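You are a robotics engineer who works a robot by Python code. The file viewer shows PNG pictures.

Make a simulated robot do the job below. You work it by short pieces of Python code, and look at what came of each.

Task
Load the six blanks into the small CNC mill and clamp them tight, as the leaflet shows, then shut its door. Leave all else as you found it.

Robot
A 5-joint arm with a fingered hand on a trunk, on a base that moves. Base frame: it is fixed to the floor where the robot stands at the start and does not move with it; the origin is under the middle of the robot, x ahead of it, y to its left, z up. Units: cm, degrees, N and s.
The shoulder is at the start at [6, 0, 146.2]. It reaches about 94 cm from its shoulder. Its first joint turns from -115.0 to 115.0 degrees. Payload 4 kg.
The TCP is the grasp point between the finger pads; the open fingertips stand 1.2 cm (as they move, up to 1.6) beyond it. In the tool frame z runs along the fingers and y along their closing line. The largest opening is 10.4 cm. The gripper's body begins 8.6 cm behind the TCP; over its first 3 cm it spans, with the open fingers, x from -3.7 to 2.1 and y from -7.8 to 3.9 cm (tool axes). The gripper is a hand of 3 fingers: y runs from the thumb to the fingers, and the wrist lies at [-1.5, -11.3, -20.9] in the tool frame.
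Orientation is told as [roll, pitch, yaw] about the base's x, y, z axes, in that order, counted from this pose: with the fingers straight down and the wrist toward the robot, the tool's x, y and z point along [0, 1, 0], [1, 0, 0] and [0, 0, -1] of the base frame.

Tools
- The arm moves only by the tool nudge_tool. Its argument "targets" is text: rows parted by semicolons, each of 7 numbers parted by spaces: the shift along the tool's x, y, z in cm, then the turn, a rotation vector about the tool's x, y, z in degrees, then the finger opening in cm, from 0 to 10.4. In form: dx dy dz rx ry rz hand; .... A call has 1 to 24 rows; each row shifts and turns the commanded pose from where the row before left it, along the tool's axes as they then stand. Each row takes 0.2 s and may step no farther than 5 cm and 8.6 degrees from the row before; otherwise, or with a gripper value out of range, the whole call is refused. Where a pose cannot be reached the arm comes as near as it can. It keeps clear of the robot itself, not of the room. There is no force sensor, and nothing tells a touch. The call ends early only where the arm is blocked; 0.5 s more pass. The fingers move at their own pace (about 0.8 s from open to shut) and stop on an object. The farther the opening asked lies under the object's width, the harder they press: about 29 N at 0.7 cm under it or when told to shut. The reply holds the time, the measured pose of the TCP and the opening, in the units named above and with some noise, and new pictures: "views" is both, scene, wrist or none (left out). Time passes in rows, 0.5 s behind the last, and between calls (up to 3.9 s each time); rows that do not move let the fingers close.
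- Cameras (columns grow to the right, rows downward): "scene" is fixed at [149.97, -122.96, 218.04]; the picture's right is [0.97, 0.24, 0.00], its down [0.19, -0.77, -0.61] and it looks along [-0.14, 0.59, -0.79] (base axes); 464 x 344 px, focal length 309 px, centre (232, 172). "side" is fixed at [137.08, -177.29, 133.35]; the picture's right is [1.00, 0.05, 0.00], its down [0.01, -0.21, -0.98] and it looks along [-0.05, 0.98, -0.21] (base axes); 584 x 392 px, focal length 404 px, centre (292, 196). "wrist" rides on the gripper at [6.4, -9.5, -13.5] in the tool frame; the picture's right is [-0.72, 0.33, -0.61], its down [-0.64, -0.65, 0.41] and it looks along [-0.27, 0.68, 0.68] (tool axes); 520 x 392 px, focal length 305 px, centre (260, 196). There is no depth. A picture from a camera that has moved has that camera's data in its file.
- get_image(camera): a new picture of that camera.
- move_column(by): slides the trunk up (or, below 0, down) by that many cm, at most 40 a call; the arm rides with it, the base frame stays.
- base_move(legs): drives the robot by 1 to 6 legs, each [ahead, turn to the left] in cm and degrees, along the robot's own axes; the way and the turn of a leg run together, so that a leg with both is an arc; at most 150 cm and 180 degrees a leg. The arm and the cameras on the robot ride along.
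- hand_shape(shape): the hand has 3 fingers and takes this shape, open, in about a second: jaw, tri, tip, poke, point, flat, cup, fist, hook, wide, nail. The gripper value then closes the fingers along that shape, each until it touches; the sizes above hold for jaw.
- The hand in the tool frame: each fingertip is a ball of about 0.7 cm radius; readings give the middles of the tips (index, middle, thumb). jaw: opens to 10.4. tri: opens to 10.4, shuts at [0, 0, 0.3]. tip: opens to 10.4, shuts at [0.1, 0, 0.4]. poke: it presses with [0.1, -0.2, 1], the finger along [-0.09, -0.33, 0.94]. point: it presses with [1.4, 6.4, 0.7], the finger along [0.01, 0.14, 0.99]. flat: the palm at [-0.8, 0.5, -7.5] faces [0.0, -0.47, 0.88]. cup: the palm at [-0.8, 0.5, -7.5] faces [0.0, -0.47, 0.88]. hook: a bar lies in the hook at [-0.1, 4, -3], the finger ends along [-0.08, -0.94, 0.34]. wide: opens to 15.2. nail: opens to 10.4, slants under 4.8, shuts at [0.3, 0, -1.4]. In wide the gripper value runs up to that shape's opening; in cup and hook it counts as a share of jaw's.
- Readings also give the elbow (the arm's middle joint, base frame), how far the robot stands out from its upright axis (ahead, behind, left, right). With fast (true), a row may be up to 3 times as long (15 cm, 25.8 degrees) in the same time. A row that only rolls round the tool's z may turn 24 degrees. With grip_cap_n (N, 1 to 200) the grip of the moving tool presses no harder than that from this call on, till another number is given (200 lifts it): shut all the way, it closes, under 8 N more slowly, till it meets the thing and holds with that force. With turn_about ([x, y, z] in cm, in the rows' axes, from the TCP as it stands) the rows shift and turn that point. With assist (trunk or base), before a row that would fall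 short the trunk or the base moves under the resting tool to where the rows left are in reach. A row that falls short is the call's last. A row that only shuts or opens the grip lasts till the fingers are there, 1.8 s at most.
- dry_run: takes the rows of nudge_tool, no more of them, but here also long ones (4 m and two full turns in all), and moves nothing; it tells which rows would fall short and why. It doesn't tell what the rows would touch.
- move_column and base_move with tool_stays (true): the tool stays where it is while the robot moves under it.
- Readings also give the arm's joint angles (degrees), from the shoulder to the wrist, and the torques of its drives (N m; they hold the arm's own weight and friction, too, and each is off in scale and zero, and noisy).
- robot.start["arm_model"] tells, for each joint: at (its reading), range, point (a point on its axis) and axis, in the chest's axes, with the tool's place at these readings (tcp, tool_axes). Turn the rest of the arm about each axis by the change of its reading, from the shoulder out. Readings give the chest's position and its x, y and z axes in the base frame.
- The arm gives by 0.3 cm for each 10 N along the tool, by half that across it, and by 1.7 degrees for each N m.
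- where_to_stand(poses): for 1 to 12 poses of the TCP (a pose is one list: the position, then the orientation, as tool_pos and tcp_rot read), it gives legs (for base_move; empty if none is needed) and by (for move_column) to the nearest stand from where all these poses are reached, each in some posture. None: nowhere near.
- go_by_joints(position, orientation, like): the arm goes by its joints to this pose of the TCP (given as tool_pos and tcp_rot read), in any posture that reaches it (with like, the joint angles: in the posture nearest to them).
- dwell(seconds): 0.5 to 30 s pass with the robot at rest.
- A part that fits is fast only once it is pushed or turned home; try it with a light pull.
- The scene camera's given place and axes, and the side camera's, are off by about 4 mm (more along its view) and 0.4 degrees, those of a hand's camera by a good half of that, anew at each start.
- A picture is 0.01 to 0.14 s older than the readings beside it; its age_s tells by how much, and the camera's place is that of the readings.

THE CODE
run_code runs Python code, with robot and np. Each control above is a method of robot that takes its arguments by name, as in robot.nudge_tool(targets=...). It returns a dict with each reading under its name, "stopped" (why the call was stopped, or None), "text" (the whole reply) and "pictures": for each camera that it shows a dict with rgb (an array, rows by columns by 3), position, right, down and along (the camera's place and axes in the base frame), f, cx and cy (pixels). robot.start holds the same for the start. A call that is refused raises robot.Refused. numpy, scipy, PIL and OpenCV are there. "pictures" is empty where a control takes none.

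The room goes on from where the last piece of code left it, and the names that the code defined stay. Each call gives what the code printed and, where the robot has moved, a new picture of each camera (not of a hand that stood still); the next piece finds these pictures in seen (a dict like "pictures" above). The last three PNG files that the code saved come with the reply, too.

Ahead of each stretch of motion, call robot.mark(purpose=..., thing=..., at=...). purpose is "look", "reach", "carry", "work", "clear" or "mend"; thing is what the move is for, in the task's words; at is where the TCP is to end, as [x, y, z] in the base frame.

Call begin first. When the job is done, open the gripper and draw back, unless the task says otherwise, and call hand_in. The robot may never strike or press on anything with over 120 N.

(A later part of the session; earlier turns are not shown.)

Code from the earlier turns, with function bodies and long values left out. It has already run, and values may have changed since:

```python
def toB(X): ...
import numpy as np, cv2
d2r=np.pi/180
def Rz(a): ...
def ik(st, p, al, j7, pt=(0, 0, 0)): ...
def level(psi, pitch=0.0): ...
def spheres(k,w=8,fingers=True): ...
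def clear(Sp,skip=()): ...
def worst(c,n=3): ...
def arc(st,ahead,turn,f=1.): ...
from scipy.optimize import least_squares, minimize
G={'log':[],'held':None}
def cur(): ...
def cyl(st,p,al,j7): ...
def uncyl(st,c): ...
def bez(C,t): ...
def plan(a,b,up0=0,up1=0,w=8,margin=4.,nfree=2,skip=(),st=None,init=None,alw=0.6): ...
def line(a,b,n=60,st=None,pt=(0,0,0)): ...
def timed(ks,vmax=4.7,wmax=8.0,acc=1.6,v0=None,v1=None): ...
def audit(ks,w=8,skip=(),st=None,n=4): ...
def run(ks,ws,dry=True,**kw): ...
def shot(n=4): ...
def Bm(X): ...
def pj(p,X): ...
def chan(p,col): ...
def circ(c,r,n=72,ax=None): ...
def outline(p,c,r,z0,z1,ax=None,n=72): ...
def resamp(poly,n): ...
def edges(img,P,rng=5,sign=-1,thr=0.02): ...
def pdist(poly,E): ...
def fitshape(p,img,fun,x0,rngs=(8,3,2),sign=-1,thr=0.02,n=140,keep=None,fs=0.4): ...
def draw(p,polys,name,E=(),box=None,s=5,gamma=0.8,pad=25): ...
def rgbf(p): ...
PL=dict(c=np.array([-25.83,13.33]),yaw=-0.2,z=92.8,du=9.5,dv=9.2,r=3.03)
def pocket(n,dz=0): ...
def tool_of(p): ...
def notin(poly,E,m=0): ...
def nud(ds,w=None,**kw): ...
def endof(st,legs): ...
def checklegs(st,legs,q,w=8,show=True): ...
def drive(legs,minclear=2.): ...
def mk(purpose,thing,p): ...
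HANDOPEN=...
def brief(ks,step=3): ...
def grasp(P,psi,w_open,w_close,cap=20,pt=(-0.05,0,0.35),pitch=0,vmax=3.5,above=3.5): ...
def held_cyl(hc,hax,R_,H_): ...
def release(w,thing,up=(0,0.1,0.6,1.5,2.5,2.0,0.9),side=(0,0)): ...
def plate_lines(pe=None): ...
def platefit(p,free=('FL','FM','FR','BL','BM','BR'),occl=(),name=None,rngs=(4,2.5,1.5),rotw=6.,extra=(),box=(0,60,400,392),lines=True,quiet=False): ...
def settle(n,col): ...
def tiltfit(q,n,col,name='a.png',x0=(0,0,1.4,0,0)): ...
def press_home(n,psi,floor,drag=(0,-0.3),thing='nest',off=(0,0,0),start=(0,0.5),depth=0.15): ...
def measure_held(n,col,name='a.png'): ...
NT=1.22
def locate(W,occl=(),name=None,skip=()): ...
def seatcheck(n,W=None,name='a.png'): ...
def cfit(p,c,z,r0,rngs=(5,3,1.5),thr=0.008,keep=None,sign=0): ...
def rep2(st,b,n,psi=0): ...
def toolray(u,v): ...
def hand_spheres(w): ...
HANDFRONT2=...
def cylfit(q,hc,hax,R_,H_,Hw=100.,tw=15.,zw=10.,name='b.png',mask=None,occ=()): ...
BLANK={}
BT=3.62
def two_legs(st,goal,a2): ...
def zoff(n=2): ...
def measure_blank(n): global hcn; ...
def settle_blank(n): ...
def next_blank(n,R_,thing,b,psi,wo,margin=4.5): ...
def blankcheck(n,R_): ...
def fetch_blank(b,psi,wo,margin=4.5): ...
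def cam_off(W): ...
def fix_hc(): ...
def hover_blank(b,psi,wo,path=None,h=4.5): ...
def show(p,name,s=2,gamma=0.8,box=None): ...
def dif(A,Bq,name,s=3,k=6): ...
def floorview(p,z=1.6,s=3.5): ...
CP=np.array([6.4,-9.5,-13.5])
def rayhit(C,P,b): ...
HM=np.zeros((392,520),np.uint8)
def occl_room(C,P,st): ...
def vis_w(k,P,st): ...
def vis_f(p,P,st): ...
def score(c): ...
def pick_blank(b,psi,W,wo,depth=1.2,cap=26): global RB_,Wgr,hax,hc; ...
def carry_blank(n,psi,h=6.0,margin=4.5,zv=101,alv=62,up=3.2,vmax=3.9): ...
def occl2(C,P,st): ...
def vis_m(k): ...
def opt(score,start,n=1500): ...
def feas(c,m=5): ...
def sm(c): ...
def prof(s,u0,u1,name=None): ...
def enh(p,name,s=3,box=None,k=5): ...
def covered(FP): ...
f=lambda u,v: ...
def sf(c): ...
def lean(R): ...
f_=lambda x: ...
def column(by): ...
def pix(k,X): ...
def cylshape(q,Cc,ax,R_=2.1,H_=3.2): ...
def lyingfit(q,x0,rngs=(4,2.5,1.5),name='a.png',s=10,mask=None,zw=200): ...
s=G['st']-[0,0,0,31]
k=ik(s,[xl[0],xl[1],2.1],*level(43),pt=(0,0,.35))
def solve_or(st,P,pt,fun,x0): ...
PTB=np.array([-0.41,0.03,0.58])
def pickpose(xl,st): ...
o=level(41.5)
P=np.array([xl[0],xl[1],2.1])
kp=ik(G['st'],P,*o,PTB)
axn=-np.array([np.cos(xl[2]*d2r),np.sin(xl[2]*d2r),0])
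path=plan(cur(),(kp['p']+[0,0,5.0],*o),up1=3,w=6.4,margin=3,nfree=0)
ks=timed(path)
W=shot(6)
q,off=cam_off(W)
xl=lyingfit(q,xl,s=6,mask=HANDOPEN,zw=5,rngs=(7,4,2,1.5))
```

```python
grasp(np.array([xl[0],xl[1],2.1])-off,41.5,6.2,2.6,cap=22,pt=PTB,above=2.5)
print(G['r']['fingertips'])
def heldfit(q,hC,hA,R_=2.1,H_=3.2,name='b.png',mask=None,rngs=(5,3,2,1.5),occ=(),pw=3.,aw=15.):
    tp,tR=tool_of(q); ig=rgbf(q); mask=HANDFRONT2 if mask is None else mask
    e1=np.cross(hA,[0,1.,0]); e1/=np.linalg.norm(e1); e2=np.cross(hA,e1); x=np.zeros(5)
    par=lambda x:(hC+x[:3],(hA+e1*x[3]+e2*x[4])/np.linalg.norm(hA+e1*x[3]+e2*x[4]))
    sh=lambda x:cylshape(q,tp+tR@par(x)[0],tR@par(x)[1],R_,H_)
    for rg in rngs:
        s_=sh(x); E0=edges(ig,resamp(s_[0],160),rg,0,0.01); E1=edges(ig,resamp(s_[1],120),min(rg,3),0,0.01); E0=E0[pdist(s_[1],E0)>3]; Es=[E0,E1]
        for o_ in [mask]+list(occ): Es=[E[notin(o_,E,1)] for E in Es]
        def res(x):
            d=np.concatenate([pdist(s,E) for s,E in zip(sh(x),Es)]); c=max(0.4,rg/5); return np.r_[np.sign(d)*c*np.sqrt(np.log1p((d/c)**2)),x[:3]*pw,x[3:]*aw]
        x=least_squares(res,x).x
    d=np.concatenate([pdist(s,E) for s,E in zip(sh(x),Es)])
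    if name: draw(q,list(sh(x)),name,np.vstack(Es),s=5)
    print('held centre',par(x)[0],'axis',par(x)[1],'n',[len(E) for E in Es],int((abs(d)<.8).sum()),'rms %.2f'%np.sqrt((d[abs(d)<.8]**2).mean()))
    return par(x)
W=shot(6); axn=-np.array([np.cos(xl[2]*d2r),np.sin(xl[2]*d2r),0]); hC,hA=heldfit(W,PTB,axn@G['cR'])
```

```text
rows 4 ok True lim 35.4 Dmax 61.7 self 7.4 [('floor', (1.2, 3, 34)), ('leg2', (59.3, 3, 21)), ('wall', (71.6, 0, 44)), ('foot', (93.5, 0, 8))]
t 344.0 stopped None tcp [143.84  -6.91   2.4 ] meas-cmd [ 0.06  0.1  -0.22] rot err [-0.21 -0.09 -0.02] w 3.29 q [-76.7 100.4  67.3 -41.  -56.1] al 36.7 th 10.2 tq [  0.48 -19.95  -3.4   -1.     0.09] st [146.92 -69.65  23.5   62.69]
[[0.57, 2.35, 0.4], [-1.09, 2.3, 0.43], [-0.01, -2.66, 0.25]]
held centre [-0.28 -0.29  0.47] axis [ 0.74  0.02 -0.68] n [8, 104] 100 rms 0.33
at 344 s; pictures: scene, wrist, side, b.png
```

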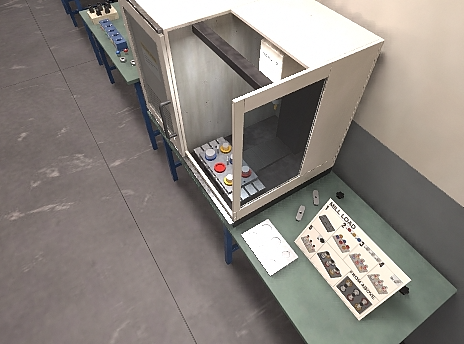

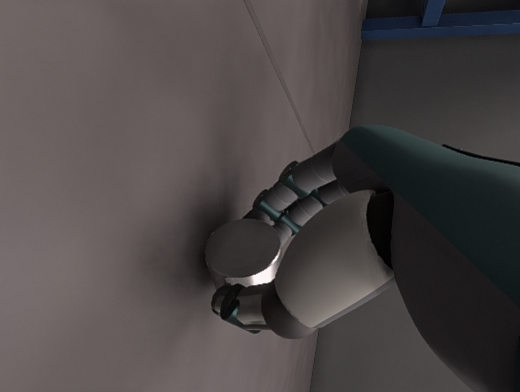

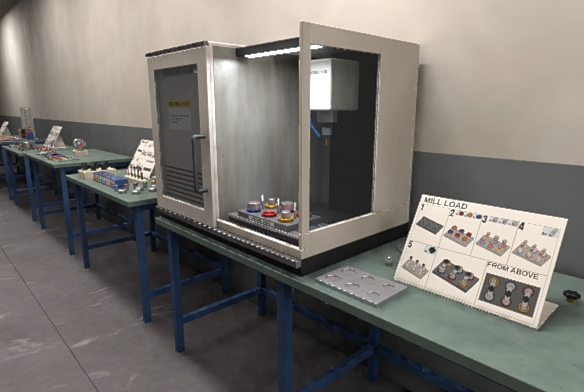

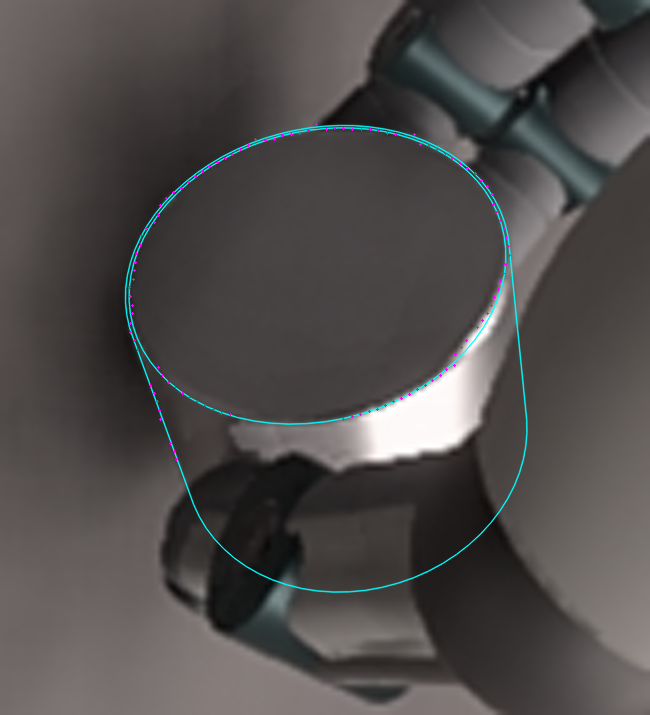

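```python
RB_=2.1
def set_held(hC,hA,R_=2.1,H_=3.2): G['held']=held_cyl(hC+hA*H_/2,hA,R_,H_)
set_held(hC,hA)
p0,al,j7=cur(); c=cyl(G['st'],p0,al,j7); ce=c.copy(); ce[1]=42; ce[2]=G['st'][3]-27; ce[3]=48; ke=uncyl(G['st'],ce); print(ke['q'],ke['W'],ke['E'])
path=[uncyl(G['st'],x) for x in bez(np.array([c,c+[0,0,12,0,0],ce*0.6+c*0.4+[0,0,6,0,0],ce]),np.linspace(0,1,200))]
ks=timed(path,vmax=3.6,wmax=6,v0=0.5,acc=0.7,v1=0.7); audit(ks,3.6); brief(ks,2)
mk('mend','medium blank back to the mill',ke['p']); run(ks,G['w'])
W=shot(6); print(G['r']['fingertips']); hC,hA=heldfit(W,hC,hA)
```

```text
[-77.51  30.43 142.3  -34.73 -56.1 ] [146.96 -39.2   55.34] [148.52 -47.22  90.05]
rows 16 ok True lim 4.7 Dmax 61.3 self 5.5 [('floor', (0.8, 0, 84)), ('leg2', (59.3, 1, 21)), ('table', (67.6, 5, 8)), ('wall', (72.4, 0, 44))]
[[144, -7, 3, 37, -77], [144, -7, 6, 37, -77], [144, -9, 12, 38, -77], [144, -12, 18, 40, -77], [145, -16, 24, 42, -77], [146, -20, 30, 45, -77], [146, -23, 33, 47, -77], [146, -25, 35, 48, -77]]
t 347.8 stopped None tcp [146.46 -25.55  35.51] meas-cmd [ 0.01  0.14 -0.18] rot err [ 0.09 -0.09  0.22] w 3.16 q [-77.6  30.7 142.4 -35.2 -56.3] al 47.9 th 11.1 tq [  0.66 -13.34  -3.27  -0.85   0.04] st [146.92 -69.65  23.5   62.69]
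[[0.72, 2.3, 0.39], [-1.12, 2.22, 0.4], [-0.01, -2.66, 0.25]]
held centre [-0.24 -0.39  0.39] axis [ 0.7   0.03 -0.72] n [11, 79] 88 rms 0.22
at 348 s; pictures: scene, wrist, side, b.png
```

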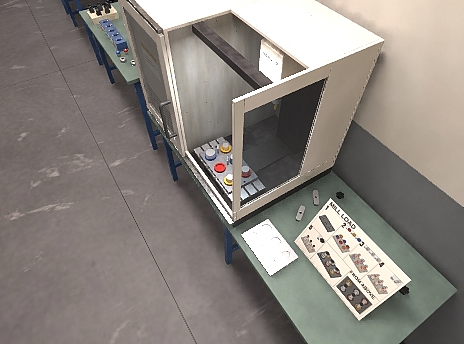

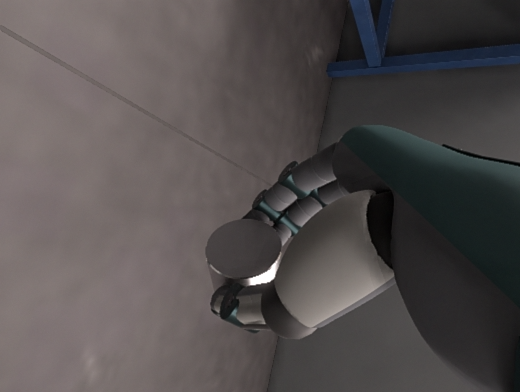

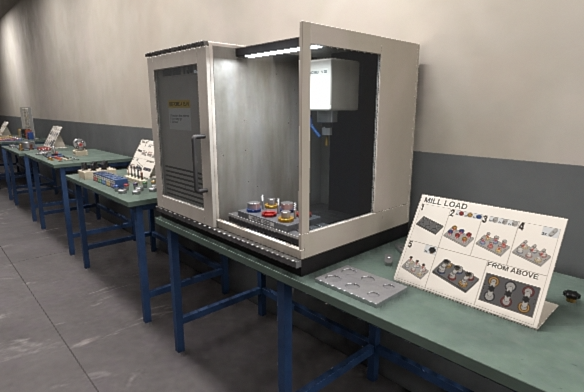

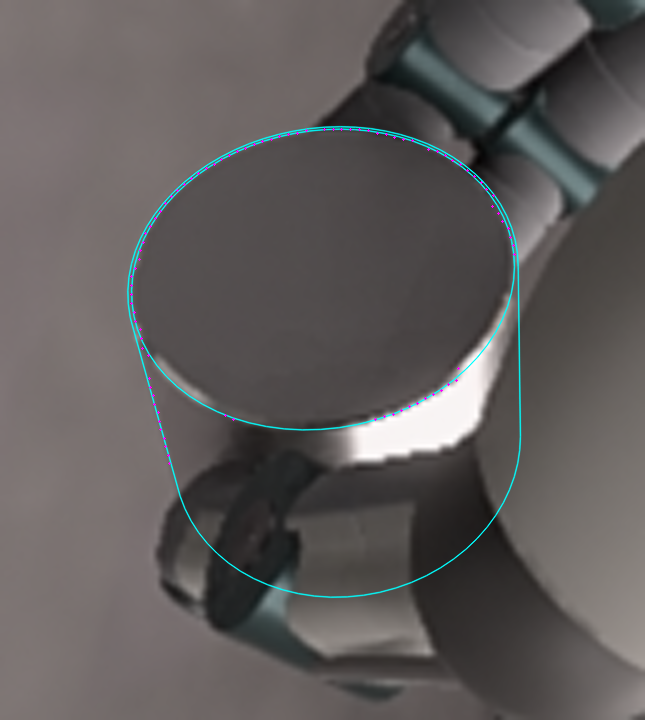

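```python
column(40)
W=shot(6); print(G['r']['fingertips']); hC1,hA1=heldfit(W,hC,hA,name='a.png')
if np.linalg.norm(hC1-hC)<0.3:
    column(29)
    W=shot(6); print(G['r']['fingertips']); hC,hA=heldfit(W,hC1,hA1)
```

```text
t 353.2 stopped None tcp [146.45 -25.66  75.41] meas-cmd [0. 0. 0.] rot err [0. 0. 0.] w 3.16 q [-77.7  30.5 142.5 -35.  -56.3] al 48.0 th 11.2 tq [  0.75 -14.25  -2.9   -0.84  -0.05] st [146.89 -69.58  23.5  102.45]
[[0.72, 2.3, 0.39], [-1.12, 2.22, 0.4], [-0.01, -2.66, 0.25]]
held centre [-0.24 -0.36  0.44] axis [ 0.69  0.02 -0.73] n [11, 82] 90 rms 0.30
t 357.2 stopped None tcp [146.52 -25.63 104.38] meas-cmd [0. 0. 0.] rot err [0. 0. 0.] w 3.16 q [-77.6  31.1 142.3 -35.4 -56.3] al 48.0 th 11.1 tq [  0.62 -13.79  -3.29  -0.98  -0.07] st [146.94 -69.59  23.5  131.82]
[[0.72, 2.3, 0.39], [-1.12, 2.22, 0.4], [-0.01, -2.66, 0.25]]
held centre [-0.27 -0.3   0.49] axis [ 0.69  0.01 -0.73] n [7, 86] 88 rms 0.33
at 357 s; pictures: scene, wrist, side, a.png, b.png
```

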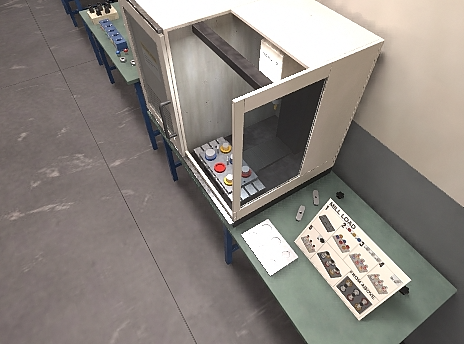

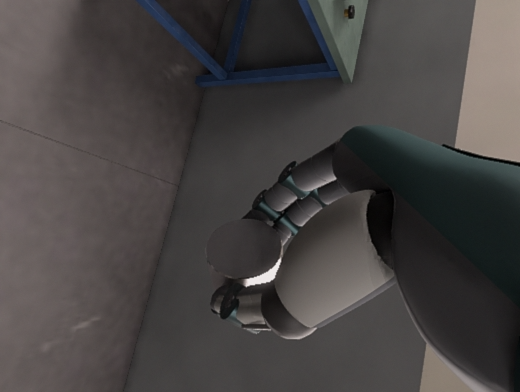

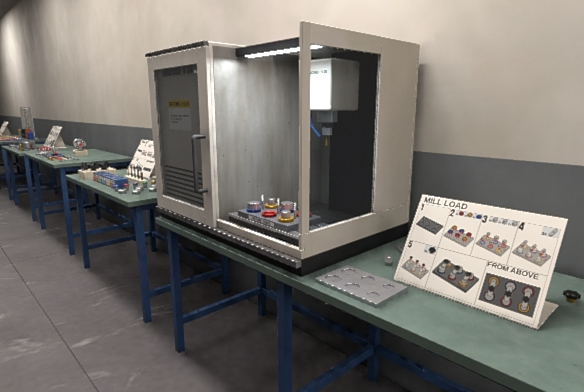

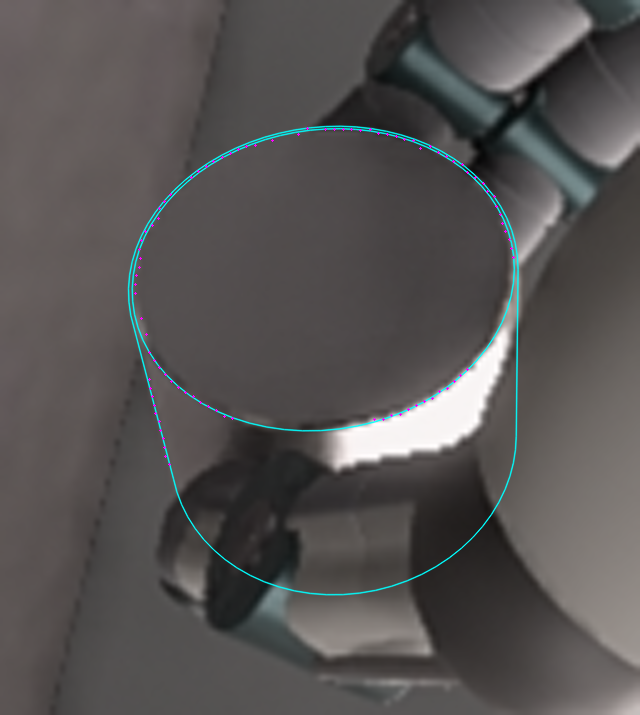

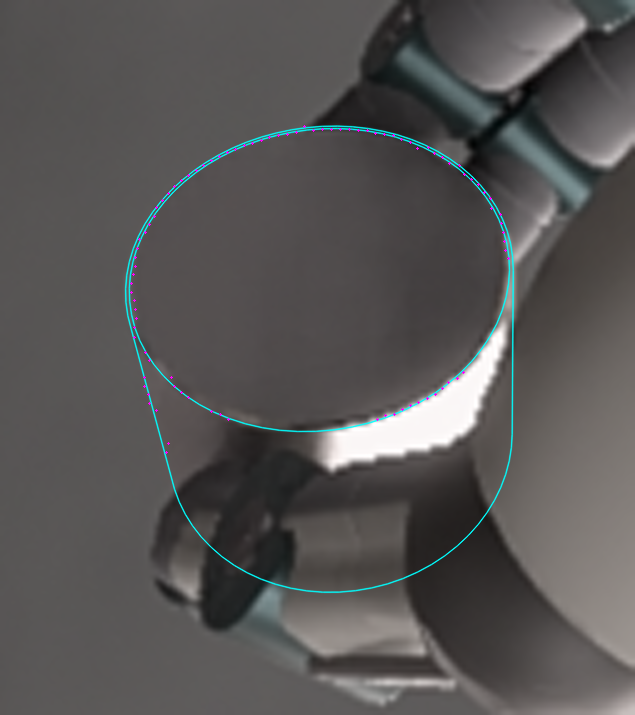

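```python
s0=G['st'].copy(); goal=np.array([-12,-57,20.])
for a1 in (-50,-70,-90):
    f_=lambda x:(endof(s0,[[a1,x[0]],[x[1],x[2]]])[:3]-goal)
    x=least_squares(f_,[-40,-90,40]).x; legs=[[a1,x[0]],[x[1],x[2]]]; checklegs(s0,legs,G['q'],3.6); print(endof(s0,legs[:1]))
def orient_for(st,P,pt,hA,x0,tgt=(0,0)):
    return solve_or(st,P,pt,lambda R:(R@hA)[:2]-np.array(tgt),x0)
s=np.r_[goal,s0[3]]; P=pocket('FM',0.42+1.6+0.25); o=orient_for(s,P,hC,hA,level(-43)); k=ik(s,P,*o,hC); print(o,k['q'],k['az']-90,k['D'],worst(clear(spheres(k,4.6)),5),k['R'][:,1])
```

```text
legs [[-50.0, -53.6], [-114.9, 50.1]] end [-12.   -57.    20.   131.82] shoulder [ -6.36 -54.95 131.82] body (12.5, 'floor', [147.0, -70.0, 24.0, 132.0]) arm (7.1, 'rwall', 49, [-3.0, -54.0, 16.0, 132.0])
[ 98.82 -66.81 -30.12 131.82]
legs [[-70.0, -54.0], [-95.1, 50.5]] end [-12.   -57.    20.   131.82] shoulder [ -6.36 -54.95 131.82] body (12.5, 'floor', [147.0, -70.0, 24.0, 132.0]) arm (7.0, 'rwall', 49, [-1.0, -54.0, 14.0, 132.0])
[ 79.63 -65.45 -30.54 131.82]
legs [[-90.0, -54.5], [-75.3, 51.0]] end [-12.   -57.    20.   131.82] shoulder [ -6.36 -54.95 131.82] body (12.5, 'floor', [147.0, -70.0, 24.0, 132.0]) arm (7.4, 'rwall', 49, [-3.0, -54.0, 14.0, 132.0])
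[ 60.47 -63.95 -30.96 131.82]
[34.94 56.86] [-83.39  66.96  94.32 -36.34  56.86] 13.394276701493439 52.67264089733064 [('stud2', 0.6, 34), ('plate', 1.1, 44), ('bFR', 1.7, 49), ('stud3', 3.3, 51), ('bBM', 3.4, 34)] [0.48 0.88 0.01]
at 357 s; pictures: none, as the robot has not moved
```

```python
for g_ in ([-12,-57,20],[-22,-58,12],[-32,-58,5],[-42,-58,0]):
    s=np.r_[g_,s0[3]]; o=orient_for(s,P,hC,hA,level(-43)); k=ik(s,P,*o,hC); print(g_,k['q'].round(0),round(k['az']-90),round(k['D']),worst(clear(spheres(k,4.6)),4))
```

```text
[-12, -57, 20] [-83.  67.  94. -36.  57.] 13 53 [('stud2', 0.6, 34), ('plate', 1.1, 44), ('bFR', 1.7, 49), ('stud3', 3.3, 51)]
[-22, -58, 12] [-83.  67.  95. -37.  57.] 5 52 [('stud2', 1.1, 34), ('plate', 1.1, 44), ('bFR', 1.5, 49), ('bBM', 3.6, 34)]
[-32, -58, 5] [-81.  67.  95. -37.  57.] -4 52 [('plate', 1.1, 44), ('bFR', 1.5, 49), ('stud2', 1.5, 34), ('bBM', 3.9, 34)]
[-42, -58, 0] [-78.  68.  92. -35.  57.] -12 54 [('plate', 1.1, 44), ('bFR', 1.5, 49), ('stud2', 2.0, 34), ('bBM', 4.2, 34)]
at 357 s; pictures: none, as the robot has not moved
```

```python
goal=np.array([-22,-58,13.])
f_=lambda x:(endof(s0,[[-70,x[0]],[x[1],x[2]]])[:3]-goal)
x=least_squares(f_,[-40,-90,40]).x
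mk('mend','medium blank back to the mill',pocket('FM',3))
drive([[-70,x[0]]])
s1=G['st'].copy(); f_=lambda x:np.r_[(arc(s1,*x)[:2]-goal[:2]),(arc(s1,*x)[2]-goal[2])*0.1]
x=least_squares(f_,[-100,40]).x; c=checklegs(s1,[x],G['q'],3.6); print(G['r']['width'])
if c>7.5 and G['r']['width']>2.9:
    drive([x]); W=shot(6); print(G['r']['fingertips']); hC,hA=heldfit(W,hC,hA)
```

```text
legs [[-70.0, -48.6]] end [ 79.02 -68.67 -25.06 131.82] shoulder [ 84.45 -71.21 131.82] body (12.5, 'floor', [147.0, -70.0, 24.0, 132.0]) arm (51.3, 'table', 39, [79.0, -69.0, -25.0, 132.0])
t 361.6 stopped None tcp [112.81 -39.06 104.52] meas-cmd [0. 0. 0.] rot err [0. 0. 0.] w 3.15 q [-77.6  30.8 142.4 -35.3 -56.3] al 47.9 th -37.3 tq [  0.57 -14.08  -3.04  -0.9   -0.04] st [ 80.18 -68.41 -24.9  131.73]
legs [[-104.6, 38.2]] end [-22.   -58.    13.26 131.73] shoulder [-16.16 -56.62 131.73] body (12.5, 'floor', [80.0, -68.0, -25.0, 132.0]) arm (9.1, 'rwall', 49, [-9.0, -56.0, 8.0, 132.0])
3.15
legs [[-104.6, 38.2]] end [-22.   -58.    13.26 131.73] shoulder [-16.16 -56.62 131.73] body (12.5, 'floor', [80.0, -68.0, -25.0, 132.0]) arm (9.4, 'rwall', 49, [-9.0, -56.0, 8.0, 132.0])
t 367.0 stopped None tcp [-14.01 -14.71 104.53] meas-cmd [0. 0. 0.] rot err [0. 0. 0.] w 3.15 q [-77.6  30.8 142.4 -35.3 -56.3] al 47.9 th 0.7 tq [ -0.02 -14.09  -3.34  -0.88   0.02] st [-21.5  -58.05  13.1  131.74]
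[[0.54, 2.3, 0.4], [-0.98, 2.27, 0.44], [-0.01, -2.66, 0.25]]
held centre [-0.25 -0.33  0.44] axis [ 0.67  0.05 -0.74] n [13, 76] 85 rms 0.26
at 367 s; pictures: scene, wrist, side, b.png
```

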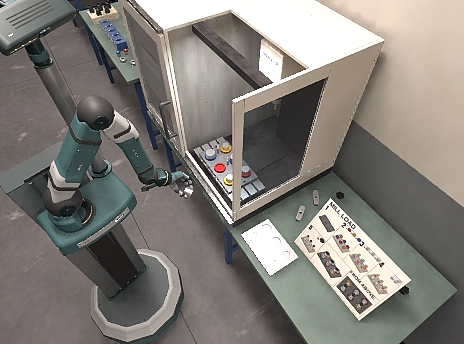

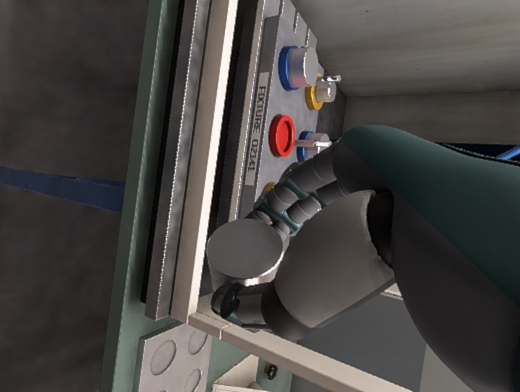

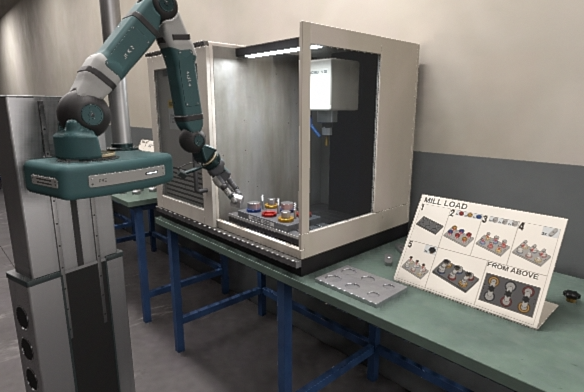

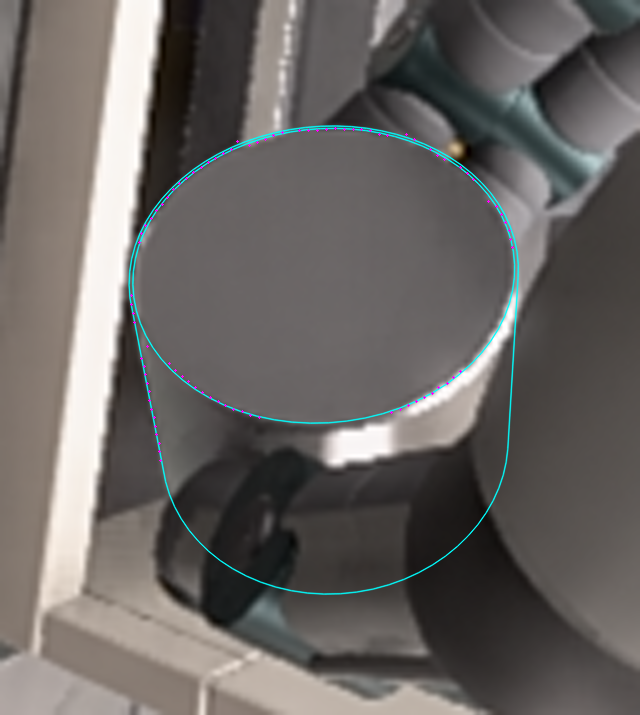

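```python
set_held(hC,hA); st=G['st']
P=pocket('FM',NT+1.6+1.4); o=orient_for(st,P,hC,hA,level(-43)); k=ik(st,P,*o,hC); print(o,k['q'])
path=plan(cur(),(k['p']+[0,0,3.5],*o),up1=4,w=3.6,margin=4,nfree=1)+line((k['p']+[0,0,3.5],*o),(k['p'],*o),20)[1:]
ks=timed(path,vmax=3.6,wmax=7,v0=0.8,acc=1.0,v1=0.6); m=audit(ks,3.6); brief(ks,2)
if m>0.9:
    run(ks,G['w']); W=shot(6); print(G['r']['fingertips'])
    occ=[outline(W,pocket(m),rr+0.1,PL['z']+1,PL['z']+3.7) for m,rr in BLANK.items() if (Bm(pocket(m,4))-W['position'])@W['along']>4]
    tp,tR=tool_of(W); occ.append(cylshape(W,tp+tR@hC,tR@hA,2.25,3.4)[0])
    q=locate(W,occ,'a.png'); hC,hA=heldfit(q,hC,hA); tp,tR=tool_of(q); print('axis',tR@hA,'bottom',tp+tR@(hC-1.6*hA)-pocket('FM'),'tool-cmd',tp-W['cp'])
```

```text
[34.   53.79] [-82.15  63.82  97.19 -37.01  53.79]
rows 21 ok True lim 5.4 Dmax 51.5 self 5.6 [('stud2', (1.1, 19, 34)), ('plate', (2.6, 20, 80)), ('bFR', (3.2, 20, 49)), ('stud3', (4.0, 20, 49))]
[[-14, -14, 104, 48, -78], [-15, -12, 104, 47, -78], [-16, -10, 104, 45, -78], [-17, -7, 104, 43, -78], [-18, -4, 103, 41, -78], [-20, -1, 103, 40, -79], [-21, 2, 103, 38, -80], [-23, 5, 103, 36, -81], [-25, 8, 102, 35, -82], [-25, 9, 99, 34, -82], [-25, 9, 97, 34, -82]]
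t 371.4 stopped None tcp [-25.53   8.92  97.11] meas-cmd [-0.09  0.05 -0.03] rot err [0.14 0.07 0.05] w 3.15 q [-82.1  63.8  97.2 -37.1  53.8] al 33.9 th 5.2 tq [  1.44 -21.15  -5.12  -1.29  -0.02] st [-21.52 -58.04  13.1  131.74]
[[0.47, 2.17, 0.39], [-1.1, 2.18, 0.42], [-0.01, -2.66, 0.25]]
platefit [ 0.06  0.19  0.13 -0.09  0.03 -0.38] n 184 195 rms 0.38
held centre [-0.33 -0.29  0.48] axis [ 0.63  0.05 -0.78] n [13, 81] 91 rms 0.19
axis [ 0.04 -0.03  1.  ] bottom [-0.02  0.15  2.58] tool-cmd [-0.01  0.08  0.04]
at 371 s; pictures: scene, wrist, side, a.png, b.png
```

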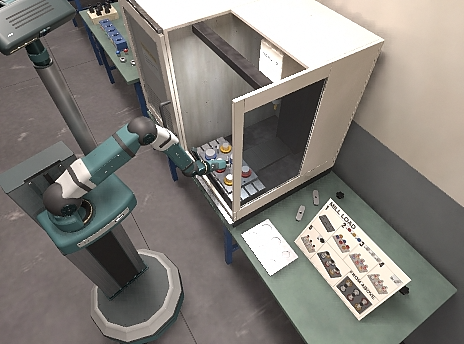

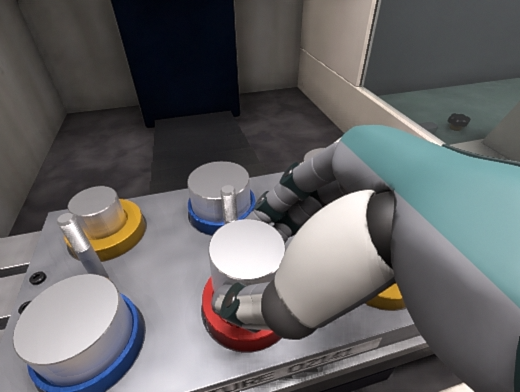

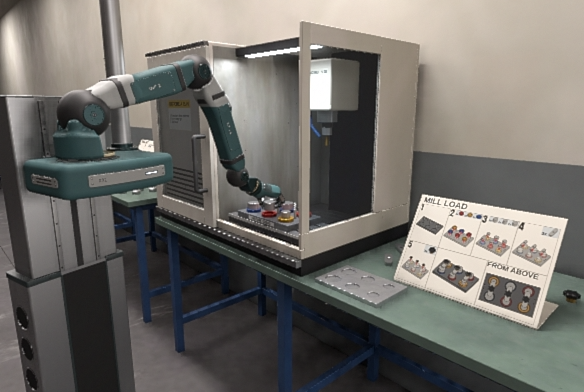

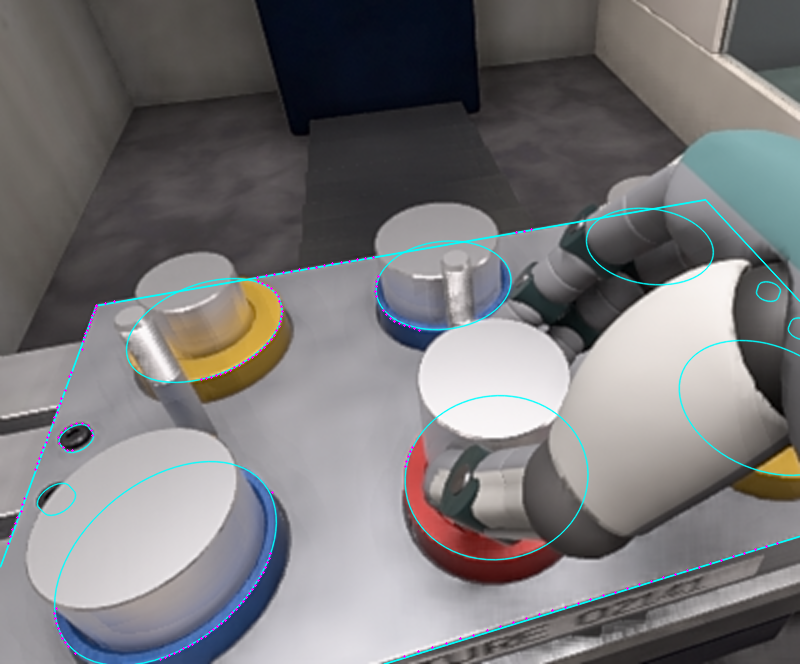

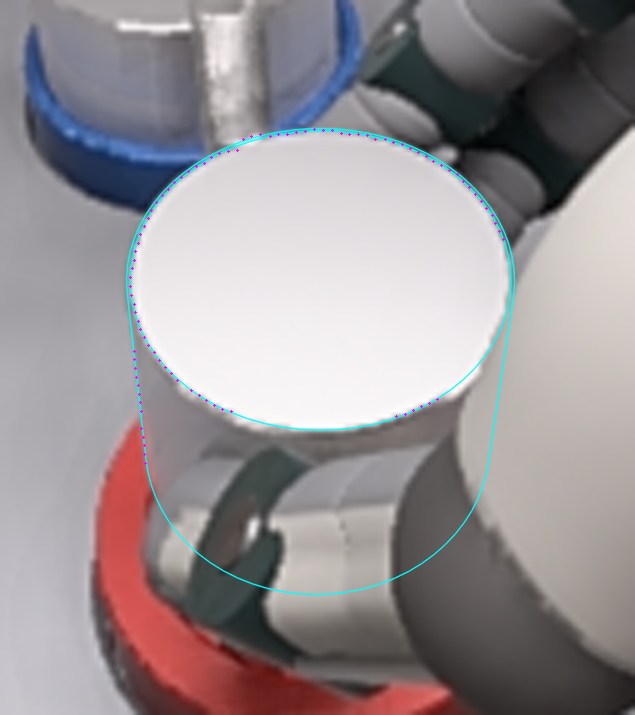

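```python
dp=tp-W['cp']; dR=tR@W['cR'].T
pb=hC-1.6*hA; p0,al,j7=cur()
o=solve_or(G['st'],pocket('FM',1.0),pb,lambda R:(dR@R@hA)[:2],(al,j7)); print(o,al,j7)
def tgt(h): 
    k=ik(G['st'],pocket('FM',h),*o,pb); return (k['p']-dp-(dR@k['R']@pb-k['R']@pb),*o)
ks=timed(line(cur(),tgt(1.7),10)+line(tgt(1.7),tgt(0.82),10)[1:],vmax=0.5,acc=0.45,v1=0.25); audit(ks,3.4)
run(ks,G['w']); W=shot(6); print(G['r']['fingertips'])
occ=[outline(W,pocket(m),rr+0.1,PL['z']+1,PL['z']+3.7) for m,rr in BLANK.items() if (Bm(pocket(m,4))-W['position'])@W['along']>4]
tp,tR=tool_of(W); occ.append(cylshape(W,tp+tR@hC,tR@hA,2.25,3.4)[0])
q=locate(W,occ,'a.png'); hC,hA=heldfit(q,hC,hA); tp,tR=tool_of(q); print('axis',tR@hA,'bottom',tp+tR@(hC-1.6*hA)-pocket('FM'),'tool-cmd',tp-W['cp'])
```

```text
[35.91 51.03] 33.9 53.8
rows 5 ok True lim 29.8 Dmax 52.4 self 5.7 [('plate', (0.8, 4, 84)), ('stud2', (1.2, 4, 34)), ('bFR', (2.3, 4, 49)), ('stud3', (4.1, 4, 49))]
t 372.7 stopped None tcp [-25.64   8.88  95.54] meas-cmd [-0.13  0.08  0.15] rot err [ 0.04  0.22 -0.09] w 3.14 q [-82.2  65.4  95.4 -34.9  51.2] al 35.9 th 5.3 tq [  1.15 -19.19  -3.91  -0.73  -0.02] st [-21.53 -58.04  13.1  131.73]
[[0.57, 2.34, 0.36], [-1.11, 2.31, 0.46], [-0.04, -2.72, 0.32]]
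platefit [ 0.09  0.2   0.04 -0.07  0.02 -0.25] n 184 214 rms 0.35
held centre [-0.36 -0.31  0.47] axis [ 0.62  0.03 -0.78] n [13, 77] 90 rms 0.20
axis [-0.   -0.02  1.  ] bottom [ 0.06 -0.04  1.  ] tool-cmd [0.03 0.05 0.22]
at 373 s; pictures: scene, wrist, side, a.png, b.png
```

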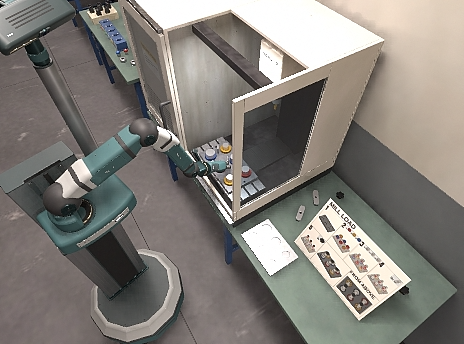

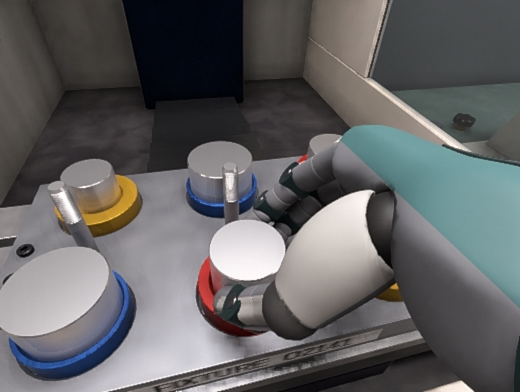

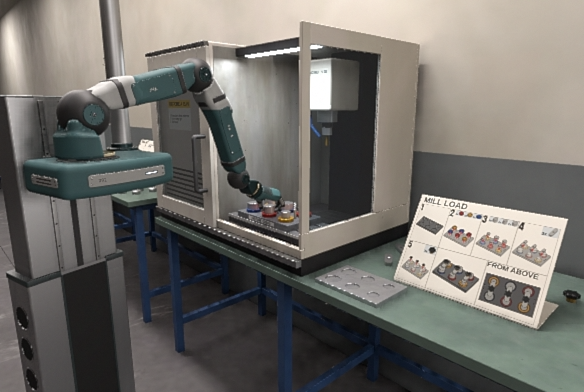

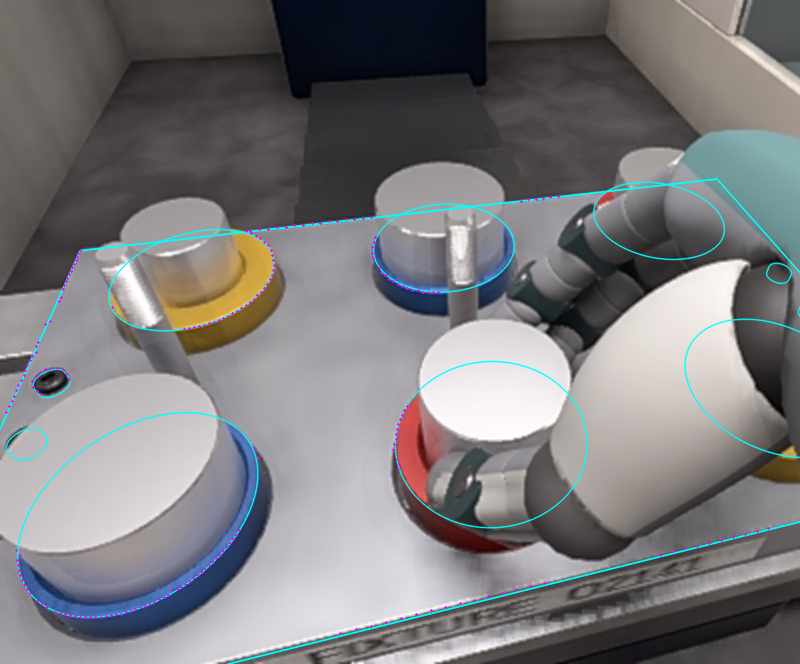

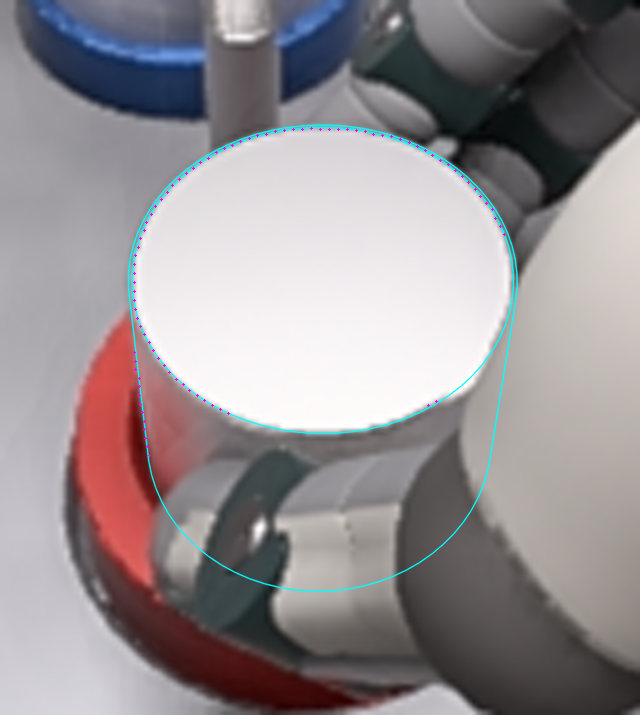

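```python
def chk():
    global hC,hA,q,tp,tR,W
    W=shot(6); print(G['r']['fingertips'])
    occ=[outline(W,pocket(m),rr+0.1,PL['z']+1,PL['z']+3.7) for m,rr in BLANK.items() if (Bm(pocket(m,4))-W['position'])@W['along']>4]
    tp,tR=tool_of(W); occ.append(cylshape(W,tp+tR@hC,tR@hA,2.25,3.4)[0])
    q=locate(W,occ); hC,hA=heldfit(q,hC,hA); tp,tR=tool_of(q); print('axis',tR@hA,'bottom',tp+tR@(hC-1.6*hA)-pocket('FM'),'tool-cmd',tp-W['cp'])
nud([(-0.05,0.02,-0.12),(0,0,-0.13)]); chk()
```

```text
t 373.3 stopped None tcp [-25.51   8.78  95.47] meas-cmd [ 0.05 -0.03  0.33] rot err [ 0.21  0.11 -0.03] w 3.2 q [-82.2  65.6  95.2 -35.   51.2] al 35.8 th 5.3 tq [  1.67 -16.26  -2.14   0.34  -0.17] st [-21.52 -58.06  13.1  131.7 ]
[[0.62, 2.25, 0.38], [-1.14, 2.25, 0.24], [-0.04, -2.72, 0.32]]
platefit [ 0.05  0.06  0.09 -0.07  0.05 -0.24] n 183 213 rms 0.30
held centre [-0.36 -0.31  0.48] axis [ 0.63  0.03 -0.78] n [13, 76] 89 rms 0.16
axis [-0.01 -0.02  1.  ] bottom [0.05 0.01 0.92] tool-cmd [0.06 0.07 0.41]
at 373 s; pictures: scene, wrist, side, b.png
```

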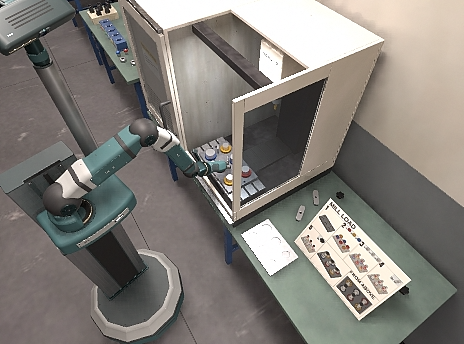

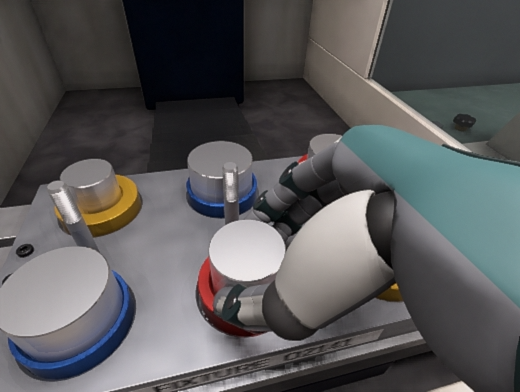

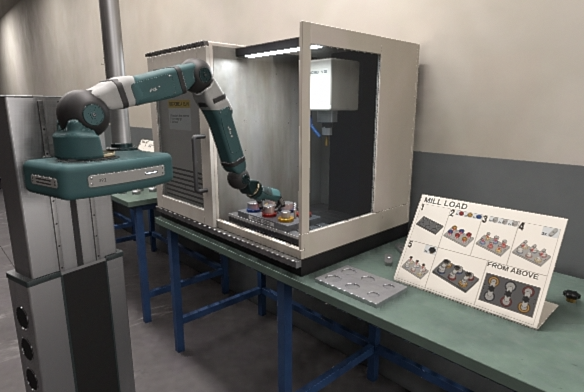

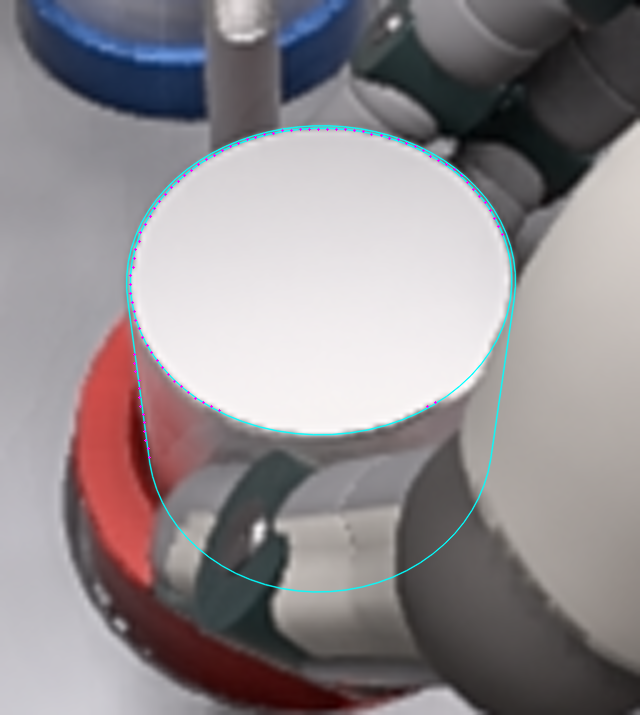

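```python
release(4.5,'medium blank',up=(0.2,0,0.1,0.5,1.2,1.8,1.8,1.4,0.6))
q=blankcheck('FM',2.1); show(G['shots'][-1],'c.png',2.5,0.7)
```

```text
t 375.4 stopped None tcp [-25.46   8.78 102.73] meas-cmd [ 0.1  -0.04 -0.01] rot err [-0.1   0.19 -0.03] w 4.55 q [-82.2  54.8 101.3 -30.1  51.3] al 36.0 th 5.3 tq [  0.31 -20.24  -4.95  -0.91   0.02] st [-21.51 -58.06  13.1  131.68]
platefit [ 0.08  0.05  0.11  0.03 -0.14 -0.13] n 224 250 rms 0.35
top height if centred [3.54] (15, 0.29)
at 375 s; pictures: scene, wrist, side, b.png, c.png
```

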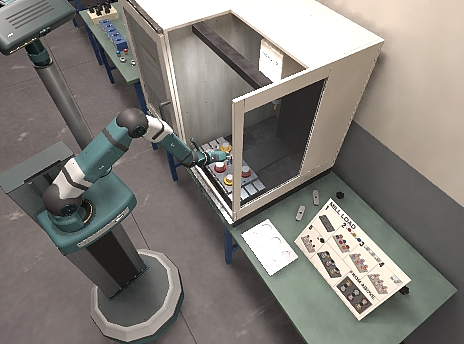

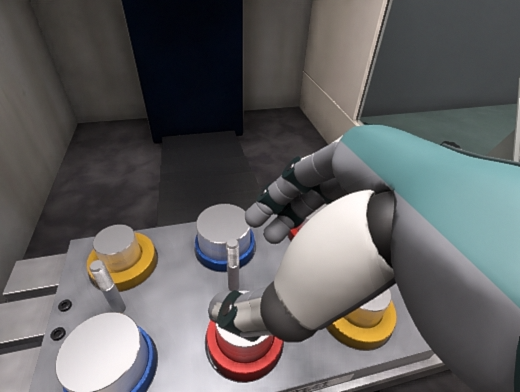

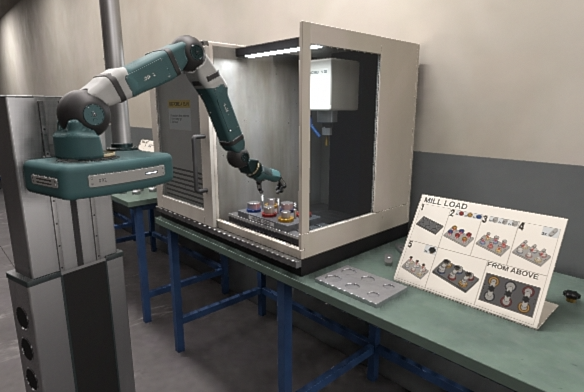

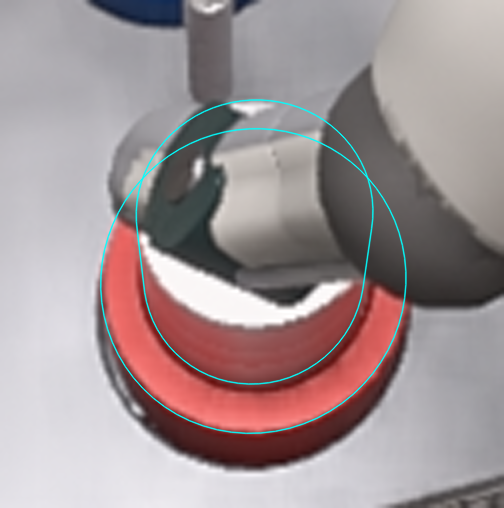

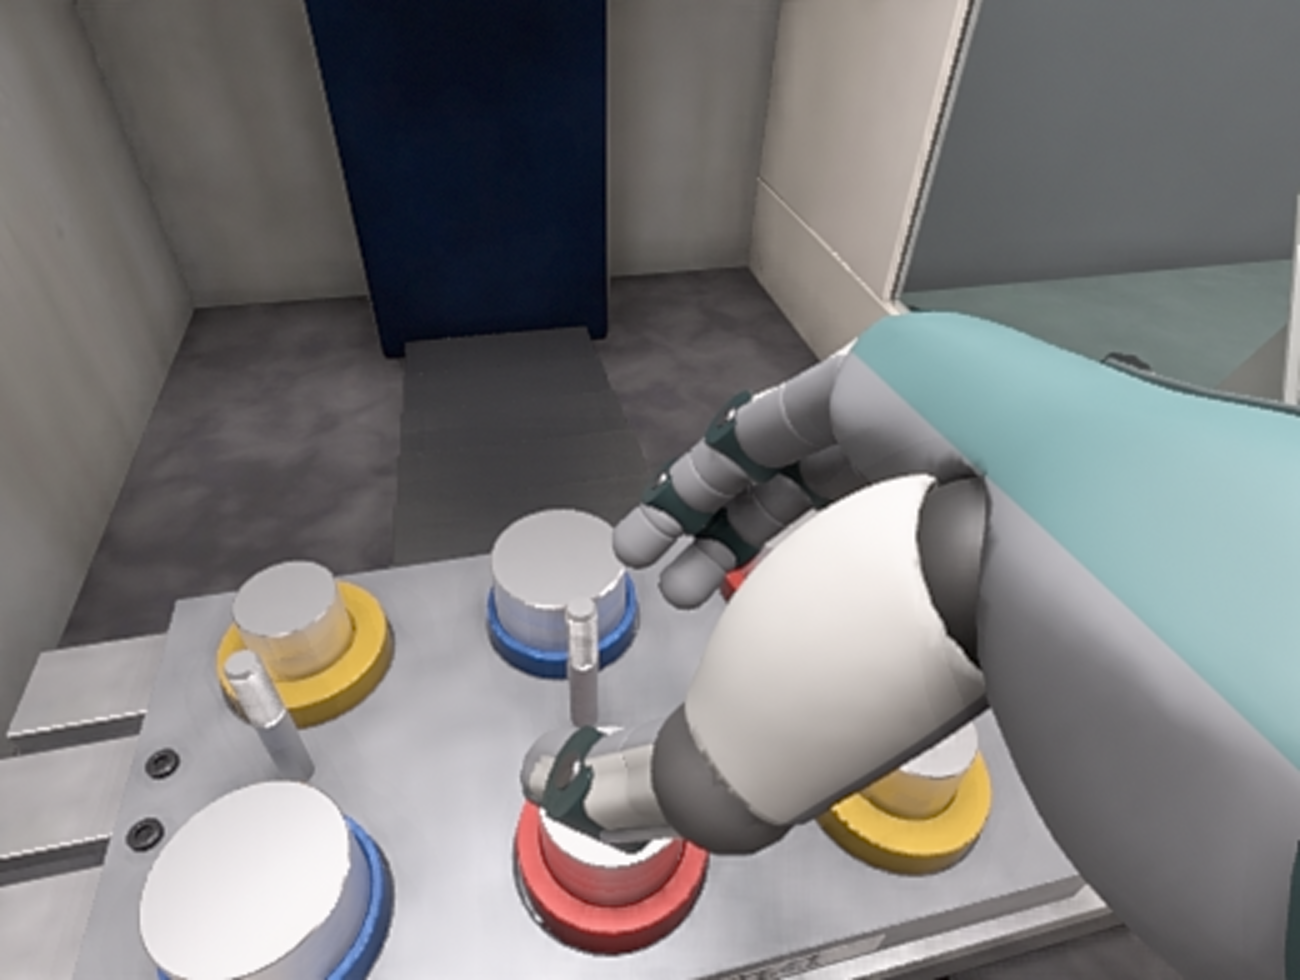

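```python
c=pocket('FM'); sh_=lambda x:pj(q,circ(c+[0,0,x[0]],2.08)); x,E,qf=fitshape(q,chan(q,'g'),sh_,[BT],(4,2.5,1.5),-1,0.03,keep=lambda E:(E[:,1]>335)); print(x,qf)
draw(q,[sh_([BT])],'a.png',E,s=6)
# which earlier shots see the straps / knobs
items={'s1':(12.3,32.7,79),'s2':(9.5,46.7,79),'s3':(21.2,46.7,79),'k1':(15.8,58.2,80),'k3':(31,46,80),'k2':(66.2,45.5,80)}
for i,s in enumerate(G['shots']):
    out=[]
    for n,X in items.items():
        d=(Bm(X)-s['position'])@s['along']
        if d<3 or d>70: continue
        x,y=pj(s,np.array(X)).ravel()
        C_=toB(s['position']); 
        if 5<x<515 and 5<y<387 and HM[int(y),int(x)]==0 and C_[0]>1: out.append((n,int(x),int(y),round(d)))
    if out: print(i,s['t'],toB(s['position']).round(0),out)
```

```text
[3.58] (40, 0.22)
0 15.5 [ 27.  -0. 103.] [('k2', 311, 64, 59)]
1 16.7 [28.  1. 96.] [('k2', 342, 38, 52)]
2 19.0 [28.  1. 93.] [('k2', 355, 26, 50)]
9 36.0 [ 17.  -4. 101.] [('k3', 288, 46, 50)]
12 45.3 [ 17.  -8. 103.] [('s3', 253, 14, 52), ('k3', 291, 59, 55)]
17 63.3 [ 28.  39. 125.] [('k1', 31, 153, 40), ('k3', 15, 309, 34)]
18 65.7 [27. 46. 98.] [('k1', 42, 39, 18)]
26 97.5 [ 11.  39. 126.] [('s2', 53, 313, 38), ('k1', 158, 295, 46)]
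33 133.7 [ 87.  34. 110.] [('k2', 167, 171, 36)]
34 136.9 [62. 43. 99.] [('k1', 257, 5, 44), ('k3', 160, 10, 30)]
41 169.8 [ 60.  -2. 111.] [('k2', 119, 5, 45)]
42 171.7 [62. 13. 99.] [('k2', 153, 9, 31)]
52 217.0 [ 17.   6. 100.] [('s1', 104, 23, 27), ('s3', 217, 17, 39), ('k3', 279, 62, 43)]
53 219.5 [17.  6. 95.] [('k3', 306, 36, 40)]
57 234.3 [ 3. -5. 99.] [('s1', 309, 137, 43), ('s2', 323, 88, 52), ('k1', 359, 94, 61)]
58 236.8 [ 4. -5. 94.] [('s1', 336, 118, 39), ('s2', 346, 70, 49), ('k1', 380, 78, 58)]
62 249.6 [ 4.  2. 99.] [('s2', 312, 109, 47), ('k1', 352, 117, 56)]
63 252.3 [ 4.  2. 94.] [('s2', 344, 102, 44), ('k1', 381, 112, 53)]
67 265.5 [10.  3. 98.] [('s1', 246, 105, 34), ('s2', 276, 53, 44), ('s3', 316, 123, 47), ('k1', 322, 69, 53)]
68 267.7 [10.  3. 93.] [('s1', 281, 83, 31), ('s2', 306, 32, 40), ('s3', 346, 109, 44), ('k1', 350, 52, 50)]
72 280.1 [ 15. -26.  94.] [('k3', 408, 380, 59)]
73 283.2 [16. -4. 98.] [('s3', 281, 21, 47), ('k3', 318, 73, 50)]
74 285.7 [16. -4. 93.] [('k3', 349, 58, 47)]
at 375 s; pictures: a.png
```

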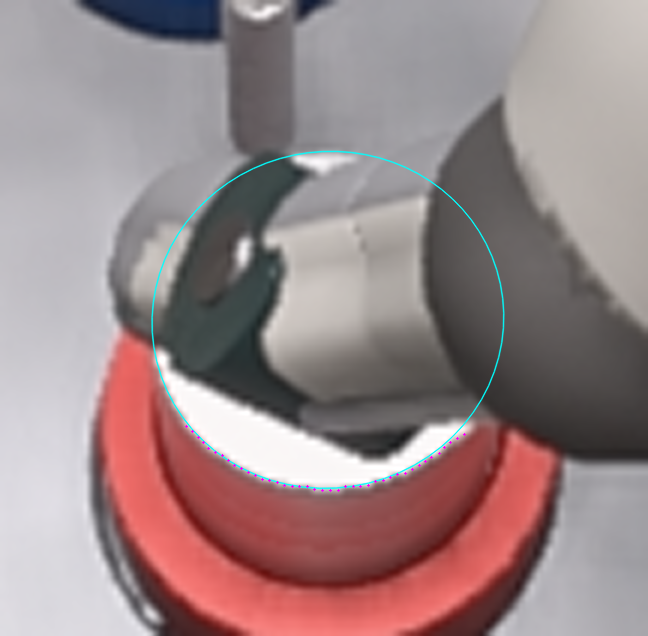

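```python
SS=G['shots']; show(SS[67],'a.png',6,0.7,box=(190,10,370,160)); show(SS[26],'b.png',2.5,0.7); show(SS[18],'c.png',2.5,0.7)
```

```text
at 375 s; pictures: a.png, b.png, c.png
```

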